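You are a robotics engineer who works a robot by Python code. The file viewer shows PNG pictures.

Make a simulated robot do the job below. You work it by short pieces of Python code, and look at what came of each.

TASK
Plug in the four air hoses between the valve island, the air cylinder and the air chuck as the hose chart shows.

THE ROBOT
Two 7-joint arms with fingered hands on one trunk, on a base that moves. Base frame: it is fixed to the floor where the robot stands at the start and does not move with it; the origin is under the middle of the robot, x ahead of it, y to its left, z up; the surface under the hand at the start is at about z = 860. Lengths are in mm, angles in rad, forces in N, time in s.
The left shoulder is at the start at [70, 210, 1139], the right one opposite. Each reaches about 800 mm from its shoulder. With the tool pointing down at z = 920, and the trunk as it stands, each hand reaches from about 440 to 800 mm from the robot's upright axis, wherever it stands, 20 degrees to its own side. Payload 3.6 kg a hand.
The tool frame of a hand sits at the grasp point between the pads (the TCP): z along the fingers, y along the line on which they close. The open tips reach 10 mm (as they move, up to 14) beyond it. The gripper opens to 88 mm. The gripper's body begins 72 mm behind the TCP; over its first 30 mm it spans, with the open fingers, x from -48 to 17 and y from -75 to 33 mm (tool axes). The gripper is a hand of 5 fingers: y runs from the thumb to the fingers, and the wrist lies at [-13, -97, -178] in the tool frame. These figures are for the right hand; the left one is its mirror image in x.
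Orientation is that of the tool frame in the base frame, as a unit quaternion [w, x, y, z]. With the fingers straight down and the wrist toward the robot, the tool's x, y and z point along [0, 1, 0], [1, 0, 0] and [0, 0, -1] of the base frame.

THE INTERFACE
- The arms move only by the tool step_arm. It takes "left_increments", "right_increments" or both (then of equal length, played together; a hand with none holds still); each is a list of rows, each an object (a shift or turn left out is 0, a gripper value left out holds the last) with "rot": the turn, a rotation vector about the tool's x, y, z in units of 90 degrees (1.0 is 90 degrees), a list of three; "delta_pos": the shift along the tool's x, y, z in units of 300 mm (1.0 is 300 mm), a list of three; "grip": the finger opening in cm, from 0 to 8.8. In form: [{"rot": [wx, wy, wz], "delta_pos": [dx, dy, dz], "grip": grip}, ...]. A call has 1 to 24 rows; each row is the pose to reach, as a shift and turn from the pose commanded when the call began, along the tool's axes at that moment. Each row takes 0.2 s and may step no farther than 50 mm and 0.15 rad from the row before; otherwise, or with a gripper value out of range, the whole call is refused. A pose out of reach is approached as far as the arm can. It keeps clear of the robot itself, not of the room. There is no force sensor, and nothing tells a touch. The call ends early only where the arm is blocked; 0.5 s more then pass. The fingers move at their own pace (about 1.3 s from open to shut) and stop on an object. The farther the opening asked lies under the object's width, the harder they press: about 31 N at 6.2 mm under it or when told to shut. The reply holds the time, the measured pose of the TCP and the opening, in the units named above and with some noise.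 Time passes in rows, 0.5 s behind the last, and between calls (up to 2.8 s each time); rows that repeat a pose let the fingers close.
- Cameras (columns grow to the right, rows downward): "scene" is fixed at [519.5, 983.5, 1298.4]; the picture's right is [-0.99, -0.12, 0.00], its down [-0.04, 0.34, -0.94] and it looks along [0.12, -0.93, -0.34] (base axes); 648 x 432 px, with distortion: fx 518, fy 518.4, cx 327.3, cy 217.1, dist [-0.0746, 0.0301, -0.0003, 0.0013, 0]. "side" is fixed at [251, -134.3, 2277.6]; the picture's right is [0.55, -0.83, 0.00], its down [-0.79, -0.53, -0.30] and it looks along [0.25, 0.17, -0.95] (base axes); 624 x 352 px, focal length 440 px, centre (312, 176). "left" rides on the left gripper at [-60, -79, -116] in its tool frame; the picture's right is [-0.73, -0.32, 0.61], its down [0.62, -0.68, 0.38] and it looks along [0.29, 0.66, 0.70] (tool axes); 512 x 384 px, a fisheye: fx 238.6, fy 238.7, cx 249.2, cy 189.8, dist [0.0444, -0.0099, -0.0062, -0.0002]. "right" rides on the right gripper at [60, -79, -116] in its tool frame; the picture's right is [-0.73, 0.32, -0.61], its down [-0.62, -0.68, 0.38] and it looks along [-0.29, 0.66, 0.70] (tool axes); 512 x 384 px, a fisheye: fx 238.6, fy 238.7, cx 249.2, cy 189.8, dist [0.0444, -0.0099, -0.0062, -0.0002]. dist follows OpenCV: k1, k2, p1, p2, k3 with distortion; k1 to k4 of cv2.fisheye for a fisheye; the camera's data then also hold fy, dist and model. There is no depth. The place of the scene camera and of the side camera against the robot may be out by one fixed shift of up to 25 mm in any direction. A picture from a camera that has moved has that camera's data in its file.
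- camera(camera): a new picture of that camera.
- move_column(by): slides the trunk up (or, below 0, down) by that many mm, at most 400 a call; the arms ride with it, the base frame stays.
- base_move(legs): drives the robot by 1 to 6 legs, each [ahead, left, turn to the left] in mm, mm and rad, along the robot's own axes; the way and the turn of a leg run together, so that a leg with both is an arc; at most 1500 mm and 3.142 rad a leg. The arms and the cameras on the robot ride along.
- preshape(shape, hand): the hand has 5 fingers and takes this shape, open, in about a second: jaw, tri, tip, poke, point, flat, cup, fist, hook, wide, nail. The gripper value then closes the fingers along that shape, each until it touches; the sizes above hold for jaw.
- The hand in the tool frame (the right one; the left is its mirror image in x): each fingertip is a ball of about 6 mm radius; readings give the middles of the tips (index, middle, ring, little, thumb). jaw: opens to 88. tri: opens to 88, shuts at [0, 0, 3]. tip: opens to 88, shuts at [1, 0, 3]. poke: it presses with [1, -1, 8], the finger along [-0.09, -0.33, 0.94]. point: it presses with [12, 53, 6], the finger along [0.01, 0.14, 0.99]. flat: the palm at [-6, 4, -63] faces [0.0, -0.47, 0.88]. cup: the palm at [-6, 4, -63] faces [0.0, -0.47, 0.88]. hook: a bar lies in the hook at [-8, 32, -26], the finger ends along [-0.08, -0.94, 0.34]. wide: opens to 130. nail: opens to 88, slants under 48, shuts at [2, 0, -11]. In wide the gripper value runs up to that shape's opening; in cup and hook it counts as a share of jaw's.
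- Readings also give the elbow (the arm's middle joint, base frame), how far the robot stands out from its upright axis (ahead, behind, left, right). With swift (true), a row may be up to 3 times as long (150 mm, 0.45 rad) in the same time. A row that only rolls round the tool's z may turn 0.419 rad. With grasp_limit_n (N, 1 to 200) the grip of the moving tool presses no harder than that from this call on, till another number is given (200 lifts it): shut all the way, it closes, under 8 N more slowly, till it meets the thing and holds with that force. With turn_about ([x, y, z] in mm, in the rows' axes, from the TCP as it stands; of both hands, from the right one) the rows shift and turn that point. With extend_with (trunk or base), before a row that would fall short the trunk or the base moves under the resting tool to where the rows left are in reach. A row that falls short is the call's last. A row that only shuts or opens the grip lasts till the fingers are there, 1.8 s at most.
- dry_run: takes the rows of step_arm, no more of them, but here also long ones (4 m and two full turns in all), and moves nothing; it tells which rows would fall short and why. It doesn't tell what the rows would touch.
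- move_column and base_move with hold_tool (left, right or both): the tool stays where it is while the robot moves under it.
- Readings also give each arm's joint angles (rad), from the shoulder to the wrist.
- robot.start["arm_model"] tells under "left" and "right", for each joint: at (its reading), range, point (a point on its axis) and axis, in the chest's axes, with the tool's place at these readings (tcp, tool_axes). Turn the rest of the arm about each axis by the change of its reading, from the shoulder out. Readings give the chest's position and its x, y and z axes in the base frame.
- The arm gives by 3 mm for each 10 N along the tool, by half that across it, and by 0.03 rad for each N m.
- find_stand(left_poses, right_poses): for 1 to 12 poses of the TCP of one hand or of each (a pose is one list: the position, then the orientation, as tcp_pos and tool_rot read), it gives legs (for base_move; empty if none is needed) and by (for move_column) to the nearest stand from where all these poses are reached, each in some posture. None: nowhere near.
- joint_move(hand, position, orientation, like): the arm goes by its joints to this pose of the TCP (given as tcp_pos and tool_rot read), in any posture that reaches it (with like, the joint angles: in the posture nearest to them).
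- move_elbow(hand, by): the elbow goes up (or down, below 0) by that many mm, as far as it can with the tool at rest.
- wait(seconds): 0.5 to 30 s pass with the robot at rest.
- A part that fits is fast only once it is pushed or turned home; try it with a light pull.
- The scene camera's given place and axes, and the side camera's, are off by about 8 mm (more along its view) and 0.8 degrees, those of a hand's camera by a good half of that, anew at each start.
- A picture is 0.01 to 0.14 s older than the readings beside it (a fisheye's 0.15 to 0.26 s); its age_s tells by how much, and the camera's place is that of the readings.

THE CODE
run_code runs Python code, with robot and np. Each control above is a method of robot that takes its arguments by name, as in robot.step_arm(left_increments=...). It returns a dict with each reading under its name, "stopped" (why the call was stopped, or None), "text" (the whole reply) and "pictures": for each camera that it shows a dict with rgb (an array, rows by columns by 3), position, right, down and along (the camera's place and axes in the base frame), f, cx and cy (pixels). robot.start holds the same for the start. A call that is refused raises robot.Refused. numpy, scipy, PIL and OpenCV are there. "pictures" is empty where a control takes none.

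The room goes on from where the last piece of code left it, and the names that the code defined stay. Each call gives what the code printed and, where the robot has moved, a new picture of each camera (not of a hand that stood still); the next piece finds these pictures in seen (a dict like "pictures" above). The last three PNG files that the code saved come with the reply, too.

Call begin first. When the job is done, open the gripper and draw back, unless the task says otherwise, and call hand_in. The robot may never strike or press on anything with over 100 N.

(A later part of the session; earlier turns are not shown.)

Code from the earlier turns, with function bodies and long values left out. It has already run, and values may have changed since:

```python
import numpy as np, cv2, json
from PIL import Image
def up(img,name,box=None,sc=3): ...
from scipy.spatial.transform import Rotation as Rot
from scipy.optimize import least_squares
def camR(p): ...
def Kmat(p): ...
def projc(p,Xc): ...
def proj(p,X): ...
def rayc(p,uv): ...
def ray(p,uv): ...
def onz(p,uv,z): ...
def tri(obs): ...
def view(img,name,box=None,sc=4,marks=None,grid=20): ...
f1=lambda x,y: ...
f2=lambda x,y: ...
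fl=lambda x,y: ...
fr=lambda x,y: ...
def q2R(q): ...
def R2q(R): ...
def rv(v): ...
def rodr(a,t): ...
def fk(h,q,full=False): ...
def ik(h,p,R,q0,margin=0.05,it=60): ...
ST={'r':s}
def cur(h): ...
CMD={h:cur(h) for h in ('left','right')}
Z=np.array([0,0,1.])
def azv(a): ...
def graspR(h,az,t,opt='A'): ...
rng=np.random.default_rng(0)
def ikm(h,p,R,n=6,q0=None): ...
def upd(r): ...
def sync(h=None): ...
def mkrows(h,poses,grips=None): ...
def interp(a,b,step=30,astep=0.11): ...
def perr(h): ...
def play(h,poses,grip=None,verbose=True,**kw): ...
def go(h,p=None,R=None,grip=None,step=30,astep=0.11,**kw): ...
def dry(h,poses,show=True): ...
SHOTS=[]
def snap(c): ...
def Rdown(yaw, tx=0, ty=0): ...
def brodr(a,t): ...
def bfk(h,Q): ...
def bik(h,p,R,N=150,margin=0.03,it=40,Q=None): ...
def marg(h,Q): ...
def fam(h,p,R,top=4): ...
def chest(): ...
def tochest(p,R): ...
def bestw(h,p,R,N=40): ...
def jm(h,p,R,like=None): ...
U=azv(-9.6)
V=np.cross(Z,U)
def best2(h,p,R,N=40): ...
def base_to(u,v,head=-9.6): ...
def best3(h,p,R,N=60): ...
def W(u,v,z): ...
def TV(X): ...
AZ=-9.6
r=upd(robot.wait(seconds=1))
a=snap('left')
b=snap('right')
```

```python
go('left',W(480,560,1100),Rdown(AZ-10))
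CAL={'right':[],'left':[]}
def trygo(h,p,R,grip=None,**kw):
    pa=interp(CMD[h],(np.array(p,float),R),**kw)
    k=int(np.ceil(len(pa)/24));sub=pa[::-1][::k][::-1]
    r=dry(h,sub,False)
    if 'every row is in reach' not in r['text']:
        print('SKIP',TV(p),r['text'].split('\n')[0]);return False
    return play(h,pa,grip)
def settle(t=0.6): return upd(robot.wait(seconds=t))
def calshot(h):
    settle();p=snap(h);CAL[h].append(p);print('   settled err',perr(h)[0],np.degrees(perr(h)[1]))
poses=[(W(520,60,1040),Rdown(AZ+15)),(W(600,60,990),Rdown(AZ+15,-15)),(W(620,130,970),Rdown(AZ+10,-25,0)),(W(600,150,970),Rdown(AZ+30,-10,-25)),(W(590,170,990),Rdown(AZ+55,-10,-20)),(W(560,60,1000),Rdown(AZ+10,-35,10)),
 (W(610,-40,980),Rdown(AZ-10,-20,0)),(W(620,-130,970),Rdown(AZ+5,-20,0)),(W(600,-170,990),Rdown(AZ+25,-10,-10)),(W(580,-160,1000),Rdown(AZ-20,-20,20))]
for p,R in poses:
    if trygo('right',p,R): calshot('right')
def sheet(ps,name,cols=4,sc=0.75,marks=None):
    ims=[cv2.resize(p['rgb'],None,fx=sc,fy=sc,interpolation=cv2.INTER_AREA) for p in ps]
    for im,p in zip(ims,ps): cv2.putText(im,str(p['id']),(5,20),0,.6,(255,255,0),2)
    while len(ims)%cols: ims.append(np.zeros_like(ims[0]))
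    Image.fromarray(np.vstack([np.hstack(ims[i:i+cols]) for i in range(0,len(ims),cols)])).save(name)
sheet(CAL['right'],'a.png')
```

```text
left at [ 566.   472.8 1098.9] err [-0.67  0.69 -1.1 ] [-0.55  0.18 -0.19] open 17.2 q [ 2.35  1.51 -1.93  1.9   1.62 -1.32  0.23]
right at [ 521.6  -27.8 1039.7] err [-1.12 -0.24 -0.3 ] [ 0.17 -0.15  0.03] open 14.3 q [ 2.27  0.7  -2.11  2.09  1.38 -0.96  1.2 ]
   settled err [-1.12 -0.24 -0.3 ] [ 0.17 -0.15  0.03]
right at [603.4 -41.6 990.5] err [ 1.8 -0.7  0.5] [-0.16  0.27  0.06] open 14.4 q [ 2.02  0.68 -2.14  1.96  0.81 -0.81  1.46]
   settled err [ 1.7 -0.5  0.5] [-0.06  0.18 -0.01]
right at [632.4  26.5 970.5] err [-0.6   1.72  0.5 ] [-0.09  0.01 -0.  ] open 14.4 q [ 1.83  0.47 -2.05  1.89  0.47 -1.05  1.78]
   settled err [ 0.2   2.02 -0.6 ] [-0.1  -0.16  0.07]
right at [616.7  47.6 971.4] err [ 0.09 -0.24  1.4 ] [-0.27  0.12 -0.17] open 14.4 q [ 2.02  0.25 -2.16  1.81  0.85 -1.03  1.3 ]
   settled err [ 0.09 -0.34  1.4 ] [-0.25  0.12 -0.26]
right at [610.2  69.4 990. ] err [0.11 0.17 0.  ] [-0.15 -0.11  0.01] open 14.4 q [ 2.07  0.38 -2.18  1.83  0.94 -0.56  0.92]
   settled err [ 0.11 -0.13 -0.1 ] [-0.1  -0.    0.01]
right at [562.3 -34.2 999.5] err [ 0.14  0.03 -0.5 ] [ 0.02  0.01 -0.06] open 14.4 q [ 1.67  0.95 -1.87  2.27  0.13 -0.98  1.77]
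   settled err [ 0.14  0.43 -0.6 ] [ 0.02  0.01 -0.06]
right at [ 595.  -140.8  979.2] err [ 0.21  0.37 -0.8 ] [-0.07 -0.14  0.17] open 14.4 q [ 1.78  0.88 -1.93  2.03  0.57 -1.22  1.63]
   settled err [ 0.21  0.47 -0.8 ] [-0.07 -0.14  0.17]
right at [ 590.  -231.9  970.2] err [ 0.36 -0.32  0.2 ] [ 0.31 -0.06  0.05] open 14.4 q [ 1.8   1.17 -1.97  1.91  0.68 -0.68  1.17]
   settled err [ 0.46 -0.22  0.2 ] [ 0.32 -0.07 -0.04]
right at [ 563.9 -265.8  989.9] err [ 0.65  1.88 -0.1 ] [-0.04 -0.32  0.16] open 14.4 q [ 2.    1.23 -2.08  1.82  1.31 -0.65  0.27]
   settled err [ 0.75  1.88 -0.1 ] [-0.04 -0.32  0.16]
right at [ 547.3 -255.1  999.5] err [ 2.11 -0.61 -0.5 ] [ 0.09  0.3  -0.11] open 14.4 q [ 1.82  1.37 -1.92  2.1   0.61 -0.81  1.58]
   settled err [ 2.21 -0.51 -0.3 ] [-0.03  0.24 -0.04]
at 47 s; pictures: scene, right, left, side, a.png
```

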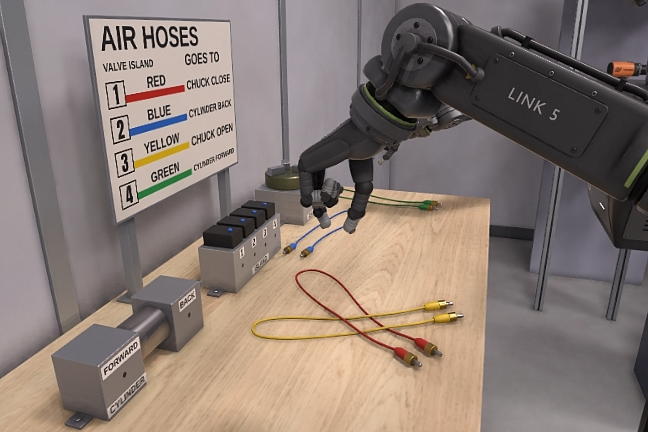

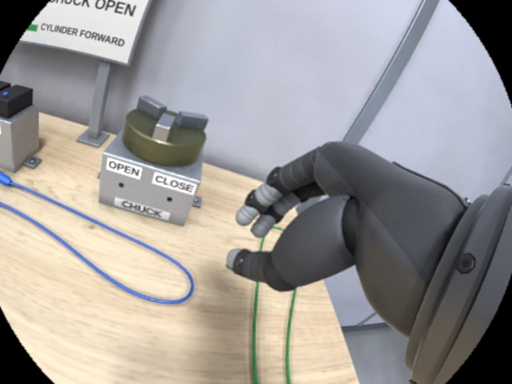

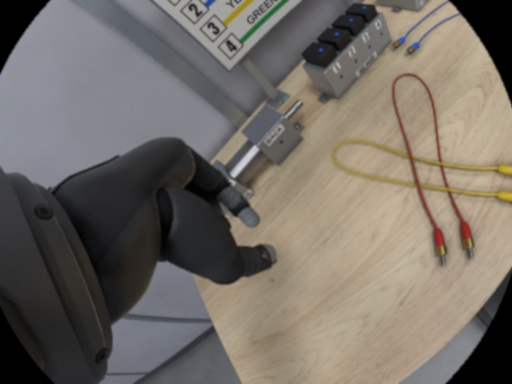

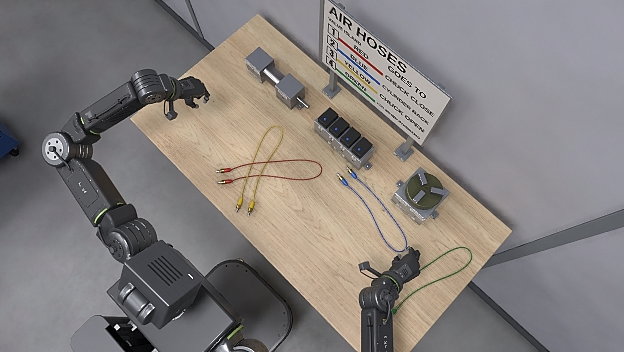

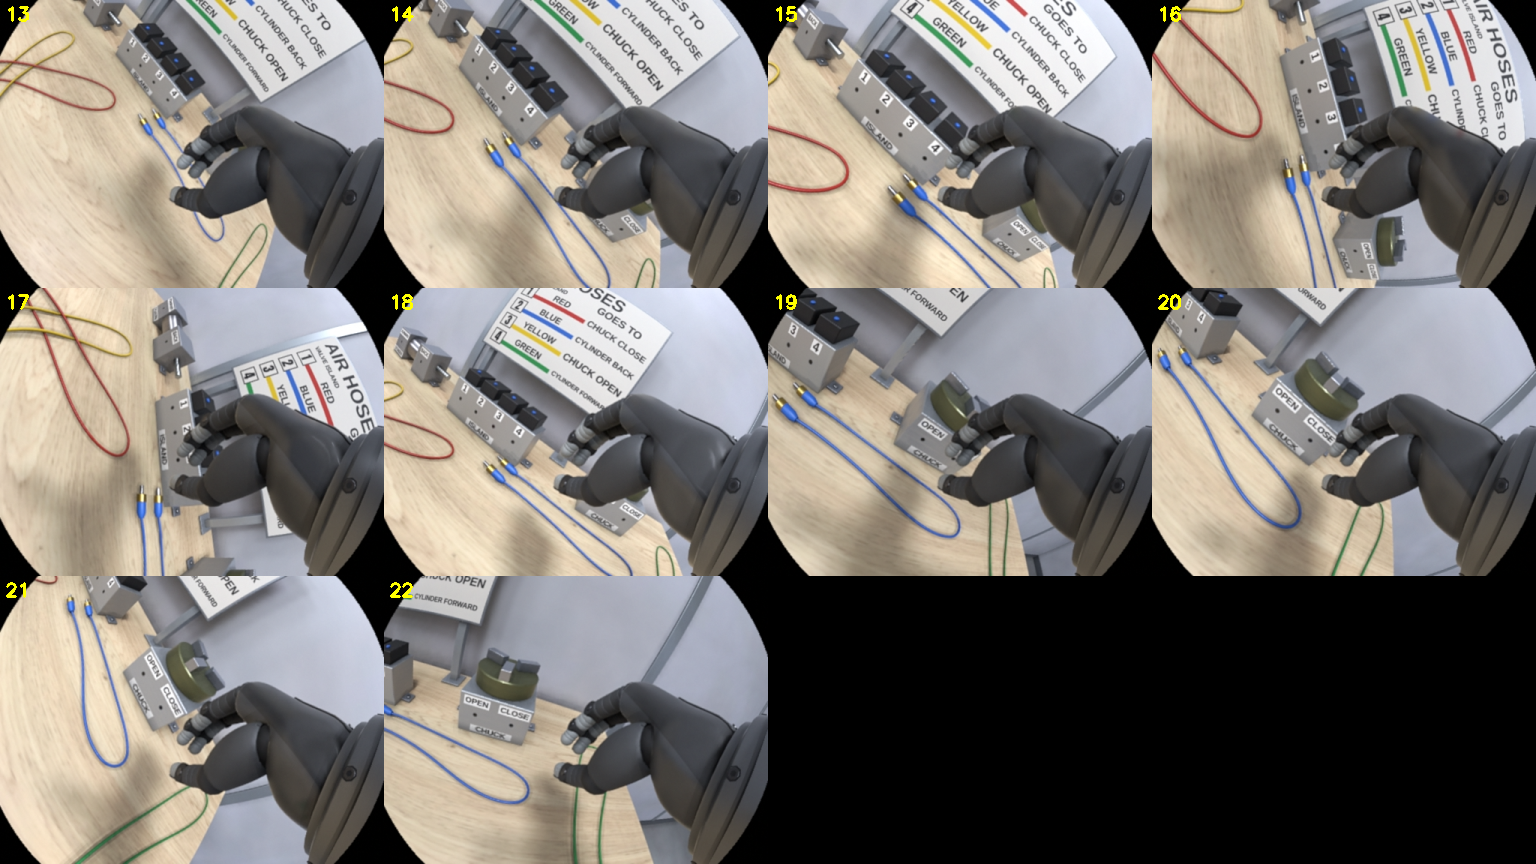

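```python
trygo('right',W(480,-200,1080),Rdown(AZ+10))
poses=[(W(540,560,1020),Rdown(AZ-10,-15)),(W(600,560,980),Rdown(AZ+0,-20)),(W(610,680,980),Rdown(AZ+5,-20,-15)),(W(600,640,985),Rdown(AZ-25,-10,10)),(W(610,500,970),Rdown(AZ-10,-25,0)),(W(600,400,990),Rdown(AZ-15,-15,0)),(W(620,320,970),Rdown(AZ-10,-25,0)),(W(600,300,975),Rdown(AZ-30,-10,25)),(W(590,330,990),Rdown(AZ-55,-10,15)),(W(560,380,1000),Rdown(AZ-10,-35,-10))]
for p,R in poses:
    if trygo('left',p,R): calshot('left')
sheet(CAL['left'],'a.png')
```

```text
right at [ 440.6 -277.9 1080.9] err [ 0.68 -0.65  0.9 ] [0.16 0.   0.09] open 14.4 q [ 2.09  1.5  -1.73  2.04  1.53 -1.28  0.4 ]
left at [ 627.1  462.5 1018.3] err [ 1.27  0.4  -1.7 ] [ 0.32  0.09 -0.16] open 17.2 q [ 2.13  1.55 -2.07  1.92  1.38 -0.74  0.28]
   settled err [ 1.37  0.5  -1.7 ] [ 0.32  0.09 -0.16]
left at [687.7 452.2 979.3] err [ 2.71  0.1  -0.7 ] [-0.09 -0.11 -0.22] open 17.2 q [ 1.95  1.37 -2.1   1.82  0.91 -0.56  0.86]
   settled err [ 2.81  0.1  -0.7 ] [ 0.07 -0.12 -0.19]
left at [716.6 570.  979. ] err [ 1.74  1.25 -1.  ] [ 0.    0.31 -0.17] open 17.2 q [ 1.78  1.38 -1.95  1.28  2.2  -0.46 -0.35]
   settled err [ 1.74  1.05 -1.  ] [ 0.    0.31 -0.17]
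left at [698.4 531.9 984.5] err [ 0.07  0.92 -0.5 ] [-0.16 -0.06 -0.02] open 17.2 q [ 1.86  1.33 -1.96  1.4   1.91 -0.67 -0.57]
   settled err [-0.13  0.92 -0.2 ] [-0.22  0.04 -0.02]
left at [685.6 392.2 970.4] err [0.76 0.93 0.4 ] [0.07 0.22 0.27] open 17.2 q [ 1.69  1.32 -1.89  1.86  0.73 -0.44  0.93]
   settled err [0.86 1.03 0.3 ] [-0.08  0.25  0.23]
left at [659.7 292.5 989.4] err [ 1.39 -1.84 -0.6 ] [-0.17 -0.02  0.2 ] open 17.2 q [ 1.86  1.11 -1.95  1.94  0.97 -0.7   0.9 ]
   settled err [ 1.49 -1.54 -0.5 ] [-0.17 -0.02  0.2 ]
left at [666.4 212.3 971.3] err [1.72 0.18 1.3 ] [-0.03  0.22 -0.02] open 17.2 q [ 1.63  0.92 -1.81  1.99  0.43 -0.88  1.42]
   settled err [1.92 0.08 1.2 ] [-0.03  0.22 -0.02]
left at [643.9 194.6 973.8] err [ 2.27 -1.14 -1.2 ] [0.08 0.06 0.16] open 17.2 q [ 1.83  0.74 -1.97  1.98  0.69 -1.04  0.97]
   settled err [ 2.07 -1.24 -0.8 ] [0.06 0.06 0.26]
left at [637.9 226.7 990.2] err [ 1.13 -0.29  0.2 ] [-0.19  0.17 -0.06] open 17.2 q [ 1.97  0.96 -2.09  1.87  1.5  -0.48 -0.04]
   settled err [ 0.93 -0.19  0.  ] [-0.2   0.17  0.05]
left at [ 617.4  281.9 1000.5] err [1.87 0.61 0.5 ] [-0.15 -0.27  0.02] open 17.2 q [ 1.41  1.33 -1.62  2.21  0.17 -0.57  1.52]
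   settled err [1.97 0.61 0.6 ] [-0.09 -0.36  0.05]
at 71 s; pictures: scene, right, left, side, a.png
```

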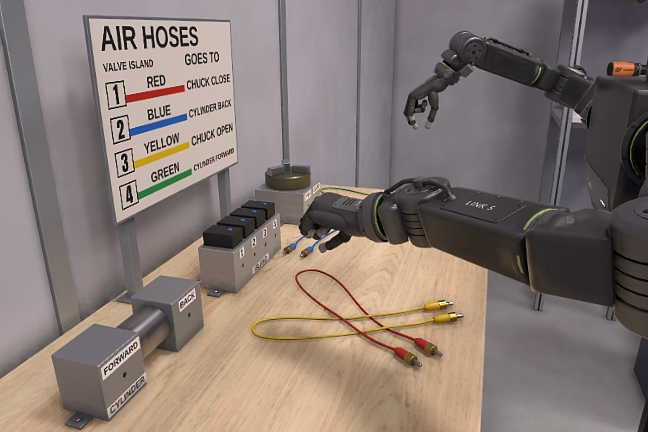

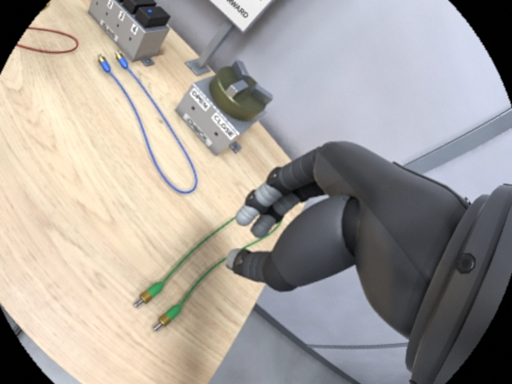

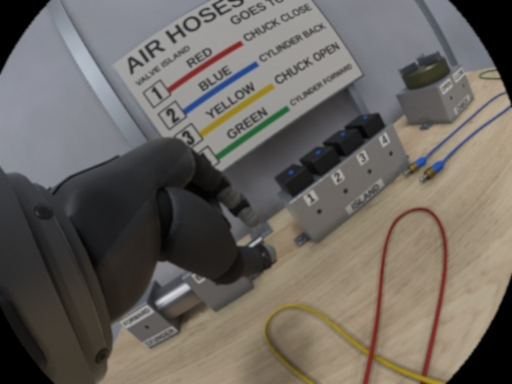

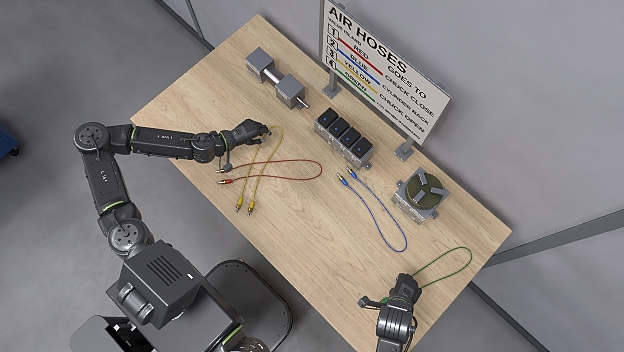

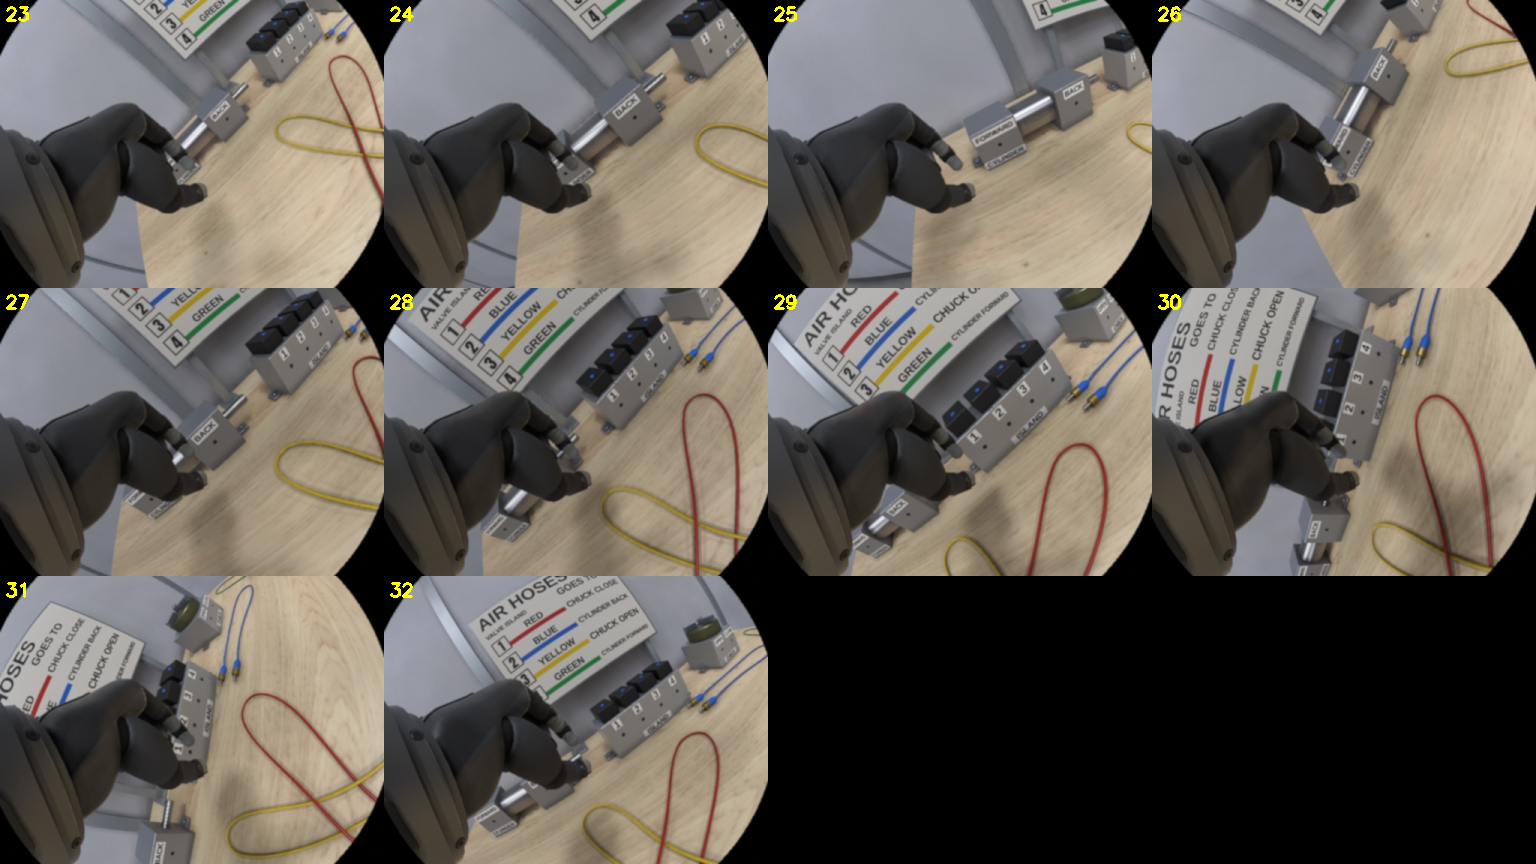

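```python
for h in CAL:
    T=np.array([p['tcp'][1].T@(p['position']-p['tcp'][0]) for p in CAL[h]])
    M=[camR(p)@p['tcp'][1] for p in CAL[h]]
    dr=np.array([Rot.from_matrix(m@M[0].T).as_rotvec() for m in M])
    print(h,T.mean(0),T.std(0),np.degrees(dr.std(0)))
PT={'i1':[758,177,909],'i2':[750,129,909],'i3':[742.5,81,909],'i4':[734.5,32,908],'open':[702,-167,905],'close':[692,-231,904],'back':[792,352,909],'fwd':[817,500,909]}
PT={k:np.array(v,float) for k,v in PT.items()}
def blobfit(g,uv,rad=5):
    x0,y0=int(round(uv[0])),int(round(uv[1]))
    if x0-rad<0 or y0-rad<0 or x0+rad>=g.shape[1] or y0+rad>=g.shape[0]: return None
    w=g[y0-rad:y0+rad+1,x0-rad:x0+rad+1].astype(float);yy,xx=np.mgrid[-rad:rad+1,-rad:rad+1]
    msk=(xx**2+yy**2)<=(rad+.5)**2
    def f(a):
        dx=xx-a[0];dy=yy-a[1];q=(a[2]*dx+a[3]*dy)**2+(a[4]*dy)**2
        return (a[5]+a[7]*xx+a[8]*yy-a[6]*np.exp(-.5*q**1.2)-w)[msk]
    bg=np.median(w);r=least_squares(f,[0,0,.6,0,.6,bg,max(bg-w.min(),1),0,0],loss='soft_l1',f_scale=3)
    a=r.x;return np.array([x0+a[0],y0+a[1]]),a[6]/max(a[5],1),np.sqrt(np.mean(f(a)**2))/max(a[6],1e-3),1/np.sqrt(abs(a[2]*a[4])+1e-9)
def findhole(p,uv,search=7):
    g=p['rgb'].astype(np.float32)@np.array([.3,.55,.15],np.float32)
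    if not(6<uv[0]<g.shape[1]-6 and 6<uv[1]<g.shape[0]-6): return None
    gs=cv2.GaussianBlur(g,(0,0),1.0);cl=cv2.morphologyEx(gs,cv2.MORPH_CLOSE,cv2.getStructuringElement(cv2.MORPH_ELLIPSE,(11,11)))
    d=(cl-gs)/np.maximum(cl,30)
    x0,y0=int(round(uv[0])),int(round(uv[1]))
    yy,xx=np.mgrid[:g.shape[0],:g.shape[1]];d=d*(np.hypot(xx-uv[0],yy-uv[1])<=search)
    dm=(d==cv2.dilate(d,np.ones((5,5))))&(d>0.08)
    out=[]
    for y,x in zip(*np.nonzero(dm)):
        b=blobfit(g,(x,y))
        if b is not None and b[1]>0.15 and b[2]<0.09 and 0.7<b[3]<3.5 and np.hypot(*(b[0]-(x,y)))<2: out.append(b)
    if not out: return None
    return min(out,key=lambda b:b[2])
OBS=[]
for h in CAL:
    for p in CAL[h]:
        line=[]
        for k,X in PT.items():
            uv=proj(p,X)[0];b=findhole(p,uv,9)
            if b is not None: OBS.append((h,p,k,b[0]));line.append('%s(%.1f,%.1f|%.2f)'%(k,*(b[0]-uv),b[2]))
        print(p['id'],' '.join(line))
```

```text
right [  59.65  -78.9  -116.38] [0.47 0.78 0.7 ] [0.09 0.1  0.06]
left [ -59.82  -79.36 -116.65] [0.84 0.54 0.5 ] [0.08 0.1  0.07]
13 i1(0.1,0.3|0.02) i2(0.2,0.8|0.02) i3(0.1,1.4|0.01) i4(0.1,1.3|0.01) back(-1.2,0.1|0.02)
14 i1(-1.3,2.4|0.01) i2(-1.1,3.2|0.01) i3(-1.1,4.1|0.02) i4(-0.9,4.0|0.02) close(0.4,3.7|0.02) back(-2.9,1.3|0.02)
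15 i1(-1.4,2.7|0.02) i2(-1.1,3.3|0.03) i3(-0.9,4.1|0.03) i4(-0.4,3.5|0.02) open(1.1,2.6|0.02) close(1.2,2.2|0.01) back(-3.1,1.8|0.01)
16 i1(-2.8,0.9|0.02) i2(-2.9,1.6|0.02) i3(-3.2,2.4|0.02) i4(-2.7,2.3|0.02) open(-1.2,2.4|0.01) close(-1.0,2.2|0.01)
17 i1(-1.7,2.1|0.02) i2(-1.9,2.7|0.01) i3(-2.3,3.5|0.04) back(-2.3,0.2|0.02) fwd(-1.6,0.3|0.05)
18 i1(-2.1,2.8|0.01) i2(-1.9,3.4|0.01) i3(-1.7,4.0|0.01) i4(-1.5,3.7|0.02) close(0.1,2.8|0.01) back(-3.3,2.0|0.02)
19 i3(-1.9,4.2|0.03) i4(-1.8,3.9|0.03) open(0.5,3.8|0.02)
20 i3(-2.3,3.5|0.02) i4(-2.3,3.2|0.02) open(-1.0,3.7|0.03) close(-0.7,3.5|0.03)
21 i4(-2.1,1.6|0.01) open(-1.5,2.7|0.01) close(-1.5,2.9|0.01)
22 open(0.4,3.2|0.02) close(0.3,2.8|0.02)
23 i1(-2.0,2.8|0.01) i2(-1.5,2.6|0.01) i3(-0.8,2.3|0.02) i4(-0.8,1.9|0.02) back(-0.3,2.6|0.01)
24 i1(-2.0,3.4|0.01) i2(-1.5,3.3|0.01) back(0.3,2.9|0.01) fwd(2.0,0.3|0.02)
25 i1(-4.1,2.5|0.02) back(-2.9,3.6|0.01) fwd(-1.0,2.0|0.01)
26 i1(-1.9,4.3|0.02) back(-0.4,4.7|0.01) fwd(0.3,2.8|0.01)
27 i1(-0.3,4.6|0.01) i2(0.1,4.3|0.01) i3(0.7,3.9|0.01) i4(0.6,3.3|0.02) back(2.2,4.2|0.01)
28 i1(0.4,1.9|0.01) i2(0.6,1.9|0.01) i3(1.1,1.8|0.01) i4(0.8,1.6|0.01) open(0.6,0.6|0.02) fwd(2.8,0.4|0.02)
29 i1(1.1,2.1|0.01) i2(1.4,2.1|0.01) i3(1.9,2.2|0.01) i4(1.3,1.9|0.02) open(0.7,0.3|0.01) back(2.1,2.5|0.01) fwd(2.3,1.3|0.02)
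30 i1(2.4,0.0|0.01) i2(2.7,0.1|0.01) i3(3.1,-0.0|0.01) i4(2.5,0.3|0.01) back(3.1,-0.2|0.02)
31 i1(1.8,1.8|0.01) i2(1.9,1.5|0.01) i3(2.0,0.9|0.01) i4(1.5,0.8|0.02) open(0.2,-0.6|0.02) back(4.2,0.7|0.01)
32 i1(-0.5,1.5|0.01) i2(-0.4,1.5|0.01) i3(0.1,1.3|0.01) i4(-0.3,0.9|0.01) open(-0.7,-0.4|0.02) close(-0.6,-0.5|0.06) fwd(2.4,0.9|0.01)
at 71 s; pictures: none, as the robot has not moved
```

```python
NOM={h:(np.mean([p['tcp'][1].T@(p['position']-p['tcp'][0]) for p in CAL[h]],0),Rot.from_matrix([camR(p)@p['tcp'][1] for p in CAL[h]]).mean().as_matrix()) for h in CAL}
keys=list(PT)
def campose(p,h,c,mode):
    if mode=='cam': C=np.array(p['position'],float);M=Rot.from_matrix(camR(p)).as_matrix()
    else: C=p['tcp'][0]+p['tcp'][1]@NOM[h][0];M=NOM[h][1]@p['tcp'][1].T
    return C+M.T@c[:3],rv(c[3:6]/100)@M
def resid(a,mode,obs):
    cs={'right':a[:6],'left':a[6:12]};X=a[12:12+3*len(keys)].reshape(-1,3);out=[]
    cache={}
    for h,p,k,uv in obs:
        if p['id'] not in cache: cache[p['id']]=campose(p,h,cs[h],mode)
        C,M=cache[p['id']];out.append(projc(p,M@(X[keys.index(k)]-C))[0]-uv)
    return np.concatenate(out)
for mode in ('cam','tcp'):
    a0=np.r_[np.zeros(12),np.concatenate([PT[k] for k in keys])]
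    r=least_squares(resid,a0,args=(mode,OBS),loss='soft_l1',f_scale=.5)
    e=resid(r.x,mode,OBS).reshape(-1,2);print(mode,'rms',np.sqrt((e**2).mean()),'max',np.abs(e).max());print(r.x[:6],r.x[6:12])
    cov=np.linalg.inv(r.jac.T@r.jac)*(e**2).mean();print('sd',np.sqrt(np.diag(cov))[:15])
    for i,k in enumerate(keys): print('  ',k,TV(r.x[12+3*i:15+3*i]))
    for h in CAL:
        for p in CAL[h]:
            ii=[i for i,o in enumerate(OBS) if o[1] is p];print(p['id'],e[ii].mean(0),e[ii].std(0),end=' | ')
        print()
    globals()['sol_'+mode]=r.x
```

```text
cam rms 0.4182331091173762 max 0.9680847869707634
[-1.41 -2.22  3.59  0.63 -0.45 -0.23] [-4.06 -1.32  0.6   0.39 -1.28 -0.45]
sd [0.76 0.65 0.55 0.16 0.21 0.1  0.78 0.75 0.56 0.21 0.2  0.09 0.57 0.4  0.5 ]
   i1 [723.29 301.58 903.09]
   i2 [722.47 251.62 903.14]
   i3 [721.9  201.78 903.01]
   i4 [721.29 152.01 903.01]
   open [719.14 -50.51 902.73]
   close [ 718.8  -114.39  902.31]
   back [725.5  481.61 903.12]
   fwd [727.19 631.56 903.62]
13 [-0.78  0.13] [0.04 0.11] | 14 [ 0.09 -0.61] [0.14 0.18] | 15 [-0.48  0.32] [0.1  0.12] | 16 [0.28 0.19] [0.11 0.05] | 17 [-0.1  -0.13] [0.07 0.15] | 18 [ 0.78 -0.09] [0.11 0.04] | 19 [-0.04 -0.09] [0.06 0.11] | 20 [0.27 0.08] [0.11 0.18] | 21 [ 0.06 -0.14] [0.03 0.21] | 22 [-0.23  0.04] [0.05 0.11] | 
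23 [-0.02 -0.2 ] [0.08 0.11] | 24 [-0.22  0.54] [0.12 0.11] | 25 [0.01 0.19] [0.05 0.13] | 26 [ 0.52 -0.72] [0.15 0.08] | 27 [-0.81 -0.67] [0.09 0.05] | 28 [-0.52  0.07] [0.08 0.15] | 29 [ 0.58 -0.24] [0.28 0.34] | 30 [0.26 0.12] [0.04 0.06] | 31 [-0.23 -0.04] [0.04 0.17] | 32 [0.3  0.57] [0.24 0.11] | 
tcp rms 0.3203926631008198 max 0.9562203226231816
[-2.8  -3.79  3.36  0.69 -0.53  0.14] [-3.34  1.07  0.54  0.16 -1.13 -0.11]
sd [0.55 0.48 0.42 0.12 0.14 0.07 0.53 0.55 0.41 0.15 0.14 0.07 0.43 0.28 0.38]
   i1 [722.19 302.83 902.73]
   i2 [721.73 253.03 902.78]
   i3 [721.44 203.15 902.61]
   i4 [720.88 153.42 902.75]
   open [719.25 -49.01 903.02]
   close [ 718.29 -112.75  903.38]
   back [724.23 482.41 902.35]
   fwd [725.64 632.21 902.14]
13 [0.31 0.22] [0.03 0.06] | 14 [ 0.19 -0.18] [0.04 0.07] | 15 [-0.12  0.02] [0.07 0.11] | 16 [-0.17 -0.26] [0.07 0.14] | 17 [-0.1 -0.3] [0.03 0.3 ] | 18 [0.17 0.29] [0.15 0.15] | 19 [0.16 0.04] [0.26 0.31] | 20 [-0.56 -0.13] [0.05 0.03] | 21 [0.24 0.16] [0.17 0.1 ] | 22 [-0.17  0.65] [0.17 0.1 ] | 
23 [0.17 0.07] [0.04 0.07] | 24 [0.46 0.68] [0.11 0.16] | 25 [-0.01 -0.28] [0.04 0.09] | 26 [-0.06  0.15] [0.14 0.15] | 27 [-0.04  0.42] [0.03 0.26] | 28 [-0.43 -0.04] [0.25 0.08] | 29 [ 0.14 -0.43] [0.24 0.23] | 30 [-0.29  0.53] [0.09 0.1 ] | 31 [-0.2 -0.1] [0.03 0.04] | 32 [ 0.25 -0.42] [0.11 0.23] |
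at 71 s; pictures: none, as the robot has not moved
```

```python
X=sol_tcp[12:].reshape(-1,3)
for i,k in enumerate(keys): PT[k]=X[i].copy()
def corr(p,h,c,mode):
    C,M=campose(p,h,c,mode);q=dict(p);q['position']=C;q['right'],q['down'],q['along']=M;return q
cs={'right':sol_tcp[:6],'left':sol_tcp[6:12]}
def findled(p,uv,rad=6):
    im=p['rgb'].astype(float);g=im[...,2]-0.5*(im[...,0]+im[...,1])*0.9
    x0,y0=int(round(uv[0])),int(round(uv[1]))
    if not(10<x0<500 and 10<y0<372): return None
    w=g[y0-rad:y0+rad+1,x0-rad:x0+rad+1];j=np.unravel_index(np.argmax(cv2.GaussianBlur(w,(0,0),1)),w.shape)
    if w.max()<45: return None
    c=(x0-rad+j[1],y0-rad+j[0])
    b=blobfit(255-im[...,2],c,6)
    if b is None or b[2]>0.09: return None
    return b
LED={'l%d'%(i+1):PT['i%d'%(i+1)]+U*24+Z*66 for i in range(4)}
o=[]
for h in CAL:
    for p in CAL[h]:
        q=corr(p,h,cs[h],'tcp')
        for k,Xl in LED.items():
            b=findled(q,proj(q,Xl)[0])
            if b is not None:o.append((h,p,k,b[0],q))
for k in LED:
    Xl,e=tri([(x[4],x[3]) for x in o if x[2]==k]);LED[k]=Xl;print(k,TV(Xl),len(e),np.abs(e).max())
ALLP={**PT,**LED};OB2=OBS+[x[:4] for x in o]
def BA(obs,P0,c0):
    ks=list(P0);ims=[];
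    for h,p,k,uv in obs:
        if not any(p is x[1] for x in ims): ims.append((h,p))
    n0=24+3*len(ks);hi={'right':0,'left':1}
    groups=[[(ks.index(k),uv,0.12 if k[0]!='l' else 0.25) for hh,pp,k,uv in obs if pp is p] for h,p in ims]
    base=[(campose(p,h,np.zeros(6),'tcp'),campose(p,h,np.zeros(6),'cam')) for h,p in ims]
    def f(a):
        X=a[24:n0].reshape(-1,3);out=[]
        for j,(h,p) in enumerate(ims):
            c=a[6*hi[h]:6*hi[h]+6];dd=a[12+6*hi[h]:18+6*hi[h]];d=a[n0+6*j:n0+6*j+6]
            (Ct,Mt),(Cc,Mc)=base[j]
            # true nominal camera pose = tcp-derived pose + d
            Rd=rv(d[3:]/100);C0=p['tcp'][0]+d[:3]+Rd@(Ct-p['tcp'][0]);M0=Mt@Rd.T
            out+= [d[:3]/0.4,d[3:]/0.13,(C0-Cc)/0.55,Rot.from_matrix(M0.T@Mc).as_rotvec()*100/0.1]
            C=C0+M0.T@c[:3];M=rv(c[3:]/100)@M0
            g=groups[j];e=projc(p,(X[[x[0] for x in g]]-C)@M.T)-np.array([x[1] for x in g])
            out.append((e/np.array([x[2] for x in g])[:,None]).ravel())
        out.append(a[12:24]);return np.concatenate(out)
    a0=np.r_[c0,np.zeros(12),np.concatenate([P0[k] for k in ks]),np.zeros(6*len(ims))]
    r=least_squares(f,a0,loss='soft_l1',f_scale=2,max_nfev=15)
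    sdv=np.sqrt(np.diag(np.linalg.inv(r.jac.T@r.jac)))
    print('chi',np.sqrt((f(r.x)**2).mean()),'\n',r.x[:6],r.x[6:12],'\n sd',sdv[:12],sdv[24:27])
    return r.x,{k:r.x[24+3*i:27+3*i] for i,k in enumerate(ks)}
xs,MAP=BA(OB2,ALLP,sol_tcp[:12])
for k in MAP: print(k,TV(MAP[k]))
HE={'right':xs[:6],'left':xs[6:12]}
```

```text
l1 [741.89 303.26 968.61] 9 0.7
l2 [741.32 253.16 968.63] 8 0.6
l3 [740.98 203.4  968.54] 12 0.6
l4 [740.28 153.75 968.71] 7 0.4
chi 0.5920486326587926 
 [-1.29 -3.4   3.98  0.75 -0.23  0.04] [-3.14  0.36  0.51  0.23 -1.   -0.2 ] 
 sd [0.48 0.48 0.53 0.11 0.11 0.08 0.48 0.49 0.54 0.11 0.11 0.07] [0.49 0.35 0.49]
i1 [723.08 302.35 902.63]
i2 [722.56 252.44 902.67]
i3 [722.03 202.56 902.7 ]
i4 [721.54 152.72 902.75]
open [719.62 -49.73 902.78]
close [ 719.04 -113.56  902.79]
back [724.92 482.19 902.48]
fwd [726.32 632.07 902.4 ]
l1 [742.96 302.43 968.62]
l2 [742.31 252.46 968.72]
l3 [741.89 202.66 968.62]
l4 [741.35 152.77 968.7 ]
at 71 s; pictures: none, as the robot has not moved
```

```python
AZ=-10.16;U=azv(AZ);V=np.cross(Z,U)
for k in MAP: print(k,TV(MAP[k]))
def fix(p):
    h=p['name']
    if h not in HE: return p
    (Ct,Mt),(Cc,Mc)=campose(p,h,np.zeros(6),'tcp'),campose(p,h,np.zeros(6),'cam')
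    C0=0.62*Ct+0.38*Cc;M0=Rot.from_matrix([Mt,Mc]).mean(weights=[.4,.6]).as_matrix()
    c=HE[h];q=dict(p);q['position']=C0+M0.T@c[:3];M=rv(c[3:]/100)@M0;q['right'],q['down'],q['along']=M;q['raw']=p
    return q
CT={h:(NOM[h][0]+NOM[h][1].T@HE[h][:3],rv(HE[h][3:]/100)@NOM[h][1]) for h in HE}  # camera in the tool frame
print(CT)
view(SHOTS[15]['rgb'],'a.png',(150,190,270,300),10,grid=10)
view(SHOTS[16]['rgb'],'b.png',(150,150,270,270),10,grid=10)
view(SHOTS[17]['rgb'],'c.png',(160,230,260,330),10,grid=10)
```

```text
i1 [720.09 309.41 902.63]
i2 [720.06 259.49 902.67]
i3 [720.01 209.61 902.7 ]
i4 [720.02 159.76 902.75]
open [720.07 -42.69 902.78]
close [ 720.12 -106.53  902.79]
back [720.17 489.25 902.48]
fwd [720.11 639.14 902.4 ]
l1 [739.96 309.68 968.62]
l2 [739.8  259.7  968.72]
l3 [739.87 209.9  968.62]
l4 [739.82 160.01 968.7 ]
{'right': (array([  61.56,  -74.38, -114.13]), array([[-0.72,  0.32, -0.61],
       [-0.62, -0.69,  0.38],
       [-0.3 ,  0.65,  0.7 ]])), 'left': (array([ -57.17,  -78.25, -118.07]), array([[-0.73, -0.33,  0.6 ],
       [ 0.62, -0.68,  0.38],
       [ 0.28,  0.65,  0.7 ]]))}
at 71 s; pictures: a.png, b.png, c.png
```

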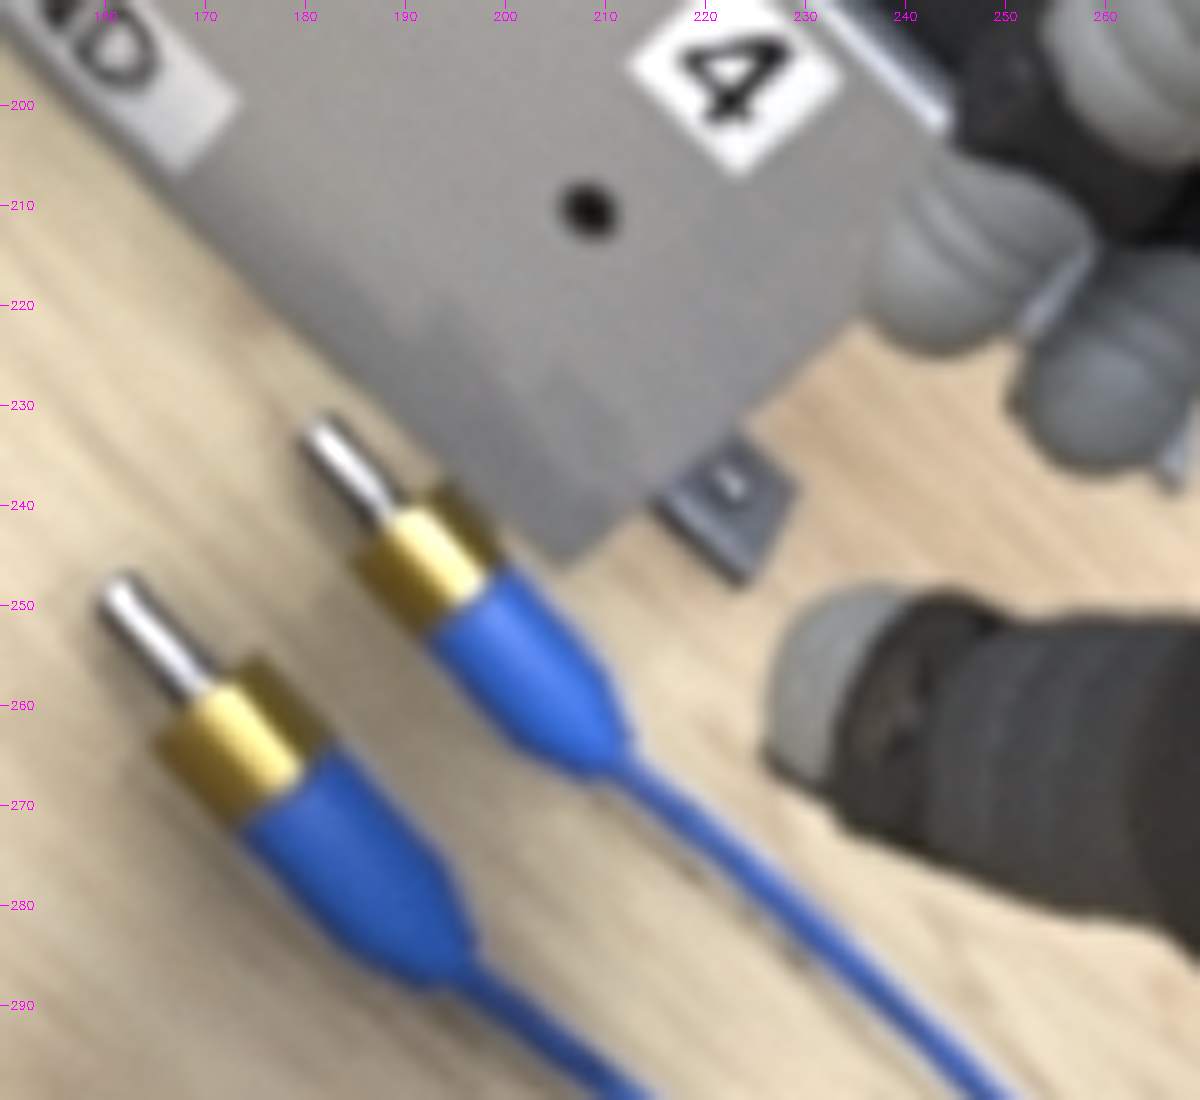

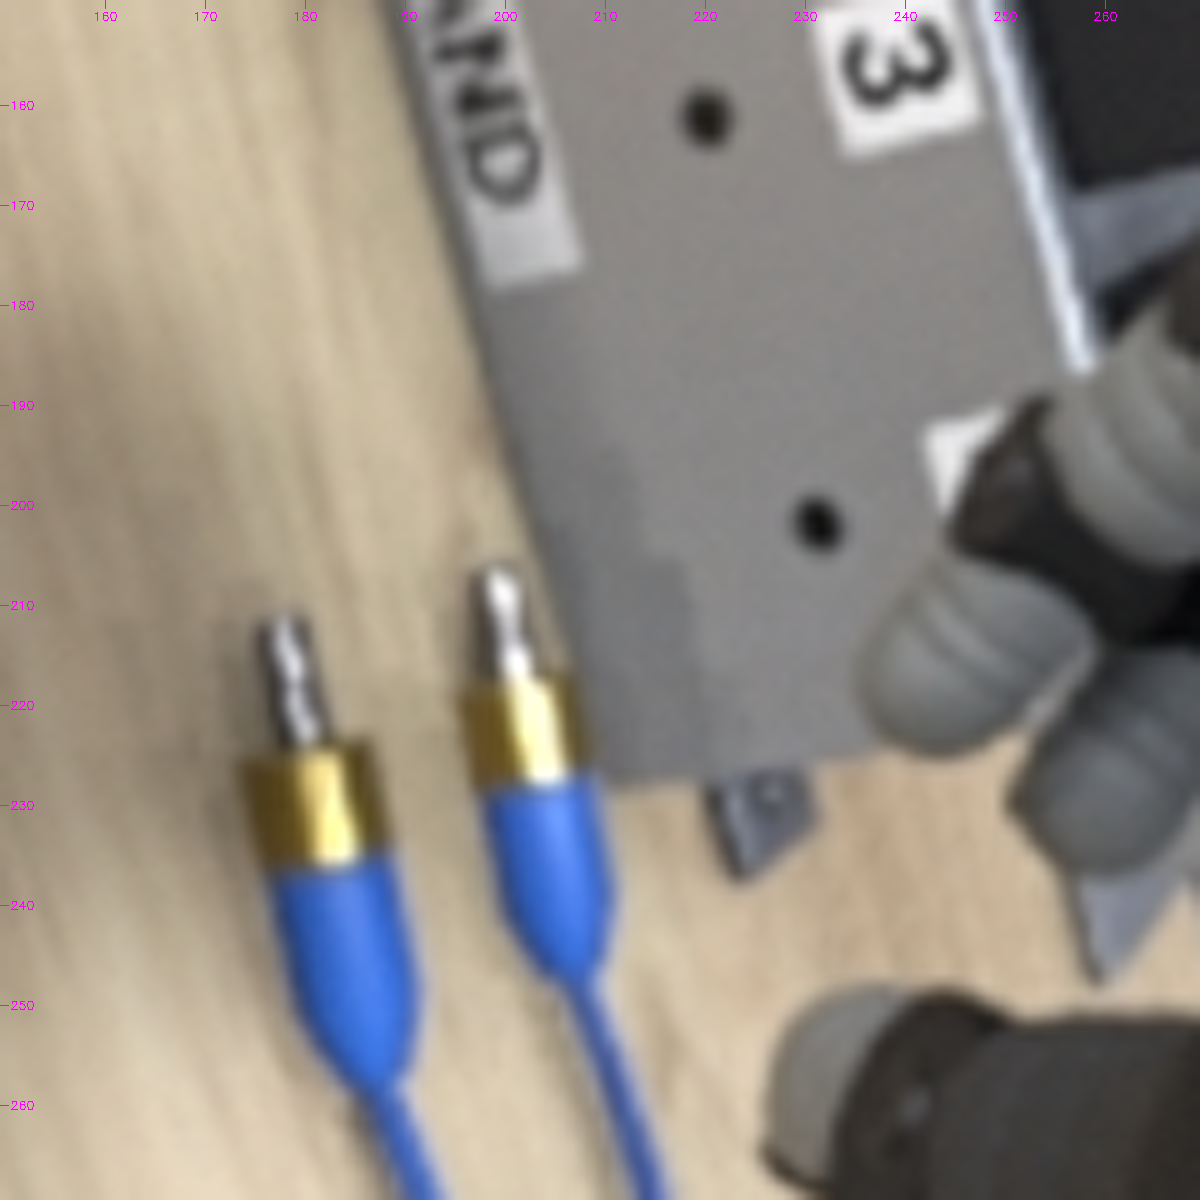

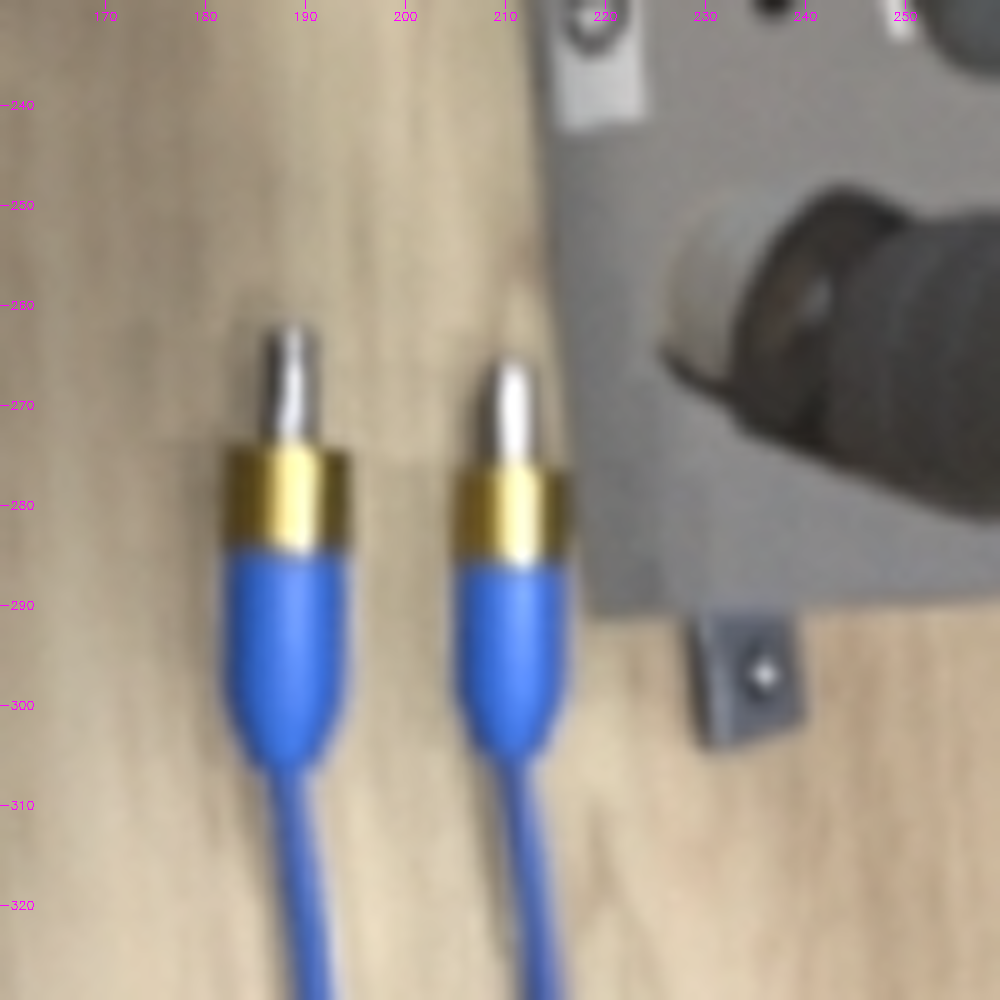

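```python
f15,f16,f17=[fix(SHOTS[i]) for i in (15,16,17)]
A=lambda x,y:(150+x/10-.5,190+y/10-.5);B=lambda x,y:(150+x/10-.5,150+y/10-.5);C_=lambda x,y:(160+x/10-.5,230+y/10-.5)
st={'tip':(A(108,583),B(281,617),C_(293,327)),'sh':(A(208,700),B(308,752),C_(288,450)),'bd':(A(290,792),B(328,864),C_(287,550)),'end':(A(455,972),B(383,1090),C_(287,768))}
Xs={}
for k,v in st.items():
    Xs[k],e=tri(list(zip((f15,f16,f17),v)));print(k,TV(Xs[k]),e,np.linalg.norm(Xs[k]-Xs['tip']))
for f,a,b in [(f15,A(152,745),A(258,655)),(f16,B(242,765),B(374,740)),(f17,C_(224,455),C_(351,450)),(f17,C_(268,390),C_(318,390))]:
    d=np.linalg.norm(Xs['sh']-f['position']);print('dia',d*np.arccos(ray(f,a)@ray(f,b)))
print('island bottom corner',TV(tri([(f15,A(565,572)),(f16,B(612,792)),(f17,C_(588,617))])[0]))
f=f15;d=np.linalg.norm(MAP['i4']-f['position']);print('hole',d*np.arccos(ray(f,A(566,186))@ray(f,A(612,238))))
```

```text
tip [663.59 170.82 867.69] [array([-0. ,  0.1]), array([-0., -0.]), array([ 0.1, -0. ])] 0.0
sh [660.22 156.53 868.52] [array([-0.4, -0.2]), array([-0. ,  0.2]), array([0.2, 0.2])] 14.702450234345367
bd [657.   145.17 869.67] [array([-0.6, -0.2]), array([0.3, 0.1]), array([-0. ,  0.4])] 26.55209788764884
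end [651.71 121.77 871.28] [array([-0. ,  0.1]), array([ 0.2, -0.1]), array([-0.1,  0.1])] 50.590148878426525
dia 13.714772449146611
dia 14.17923302496793
dia 14.385320640364117
dia 5.676573939974229
island bottom corner [721.65 130.38 862.11]
hole 7.679478387270481
at 71 s; pictures: none, as the robot has not moved
```

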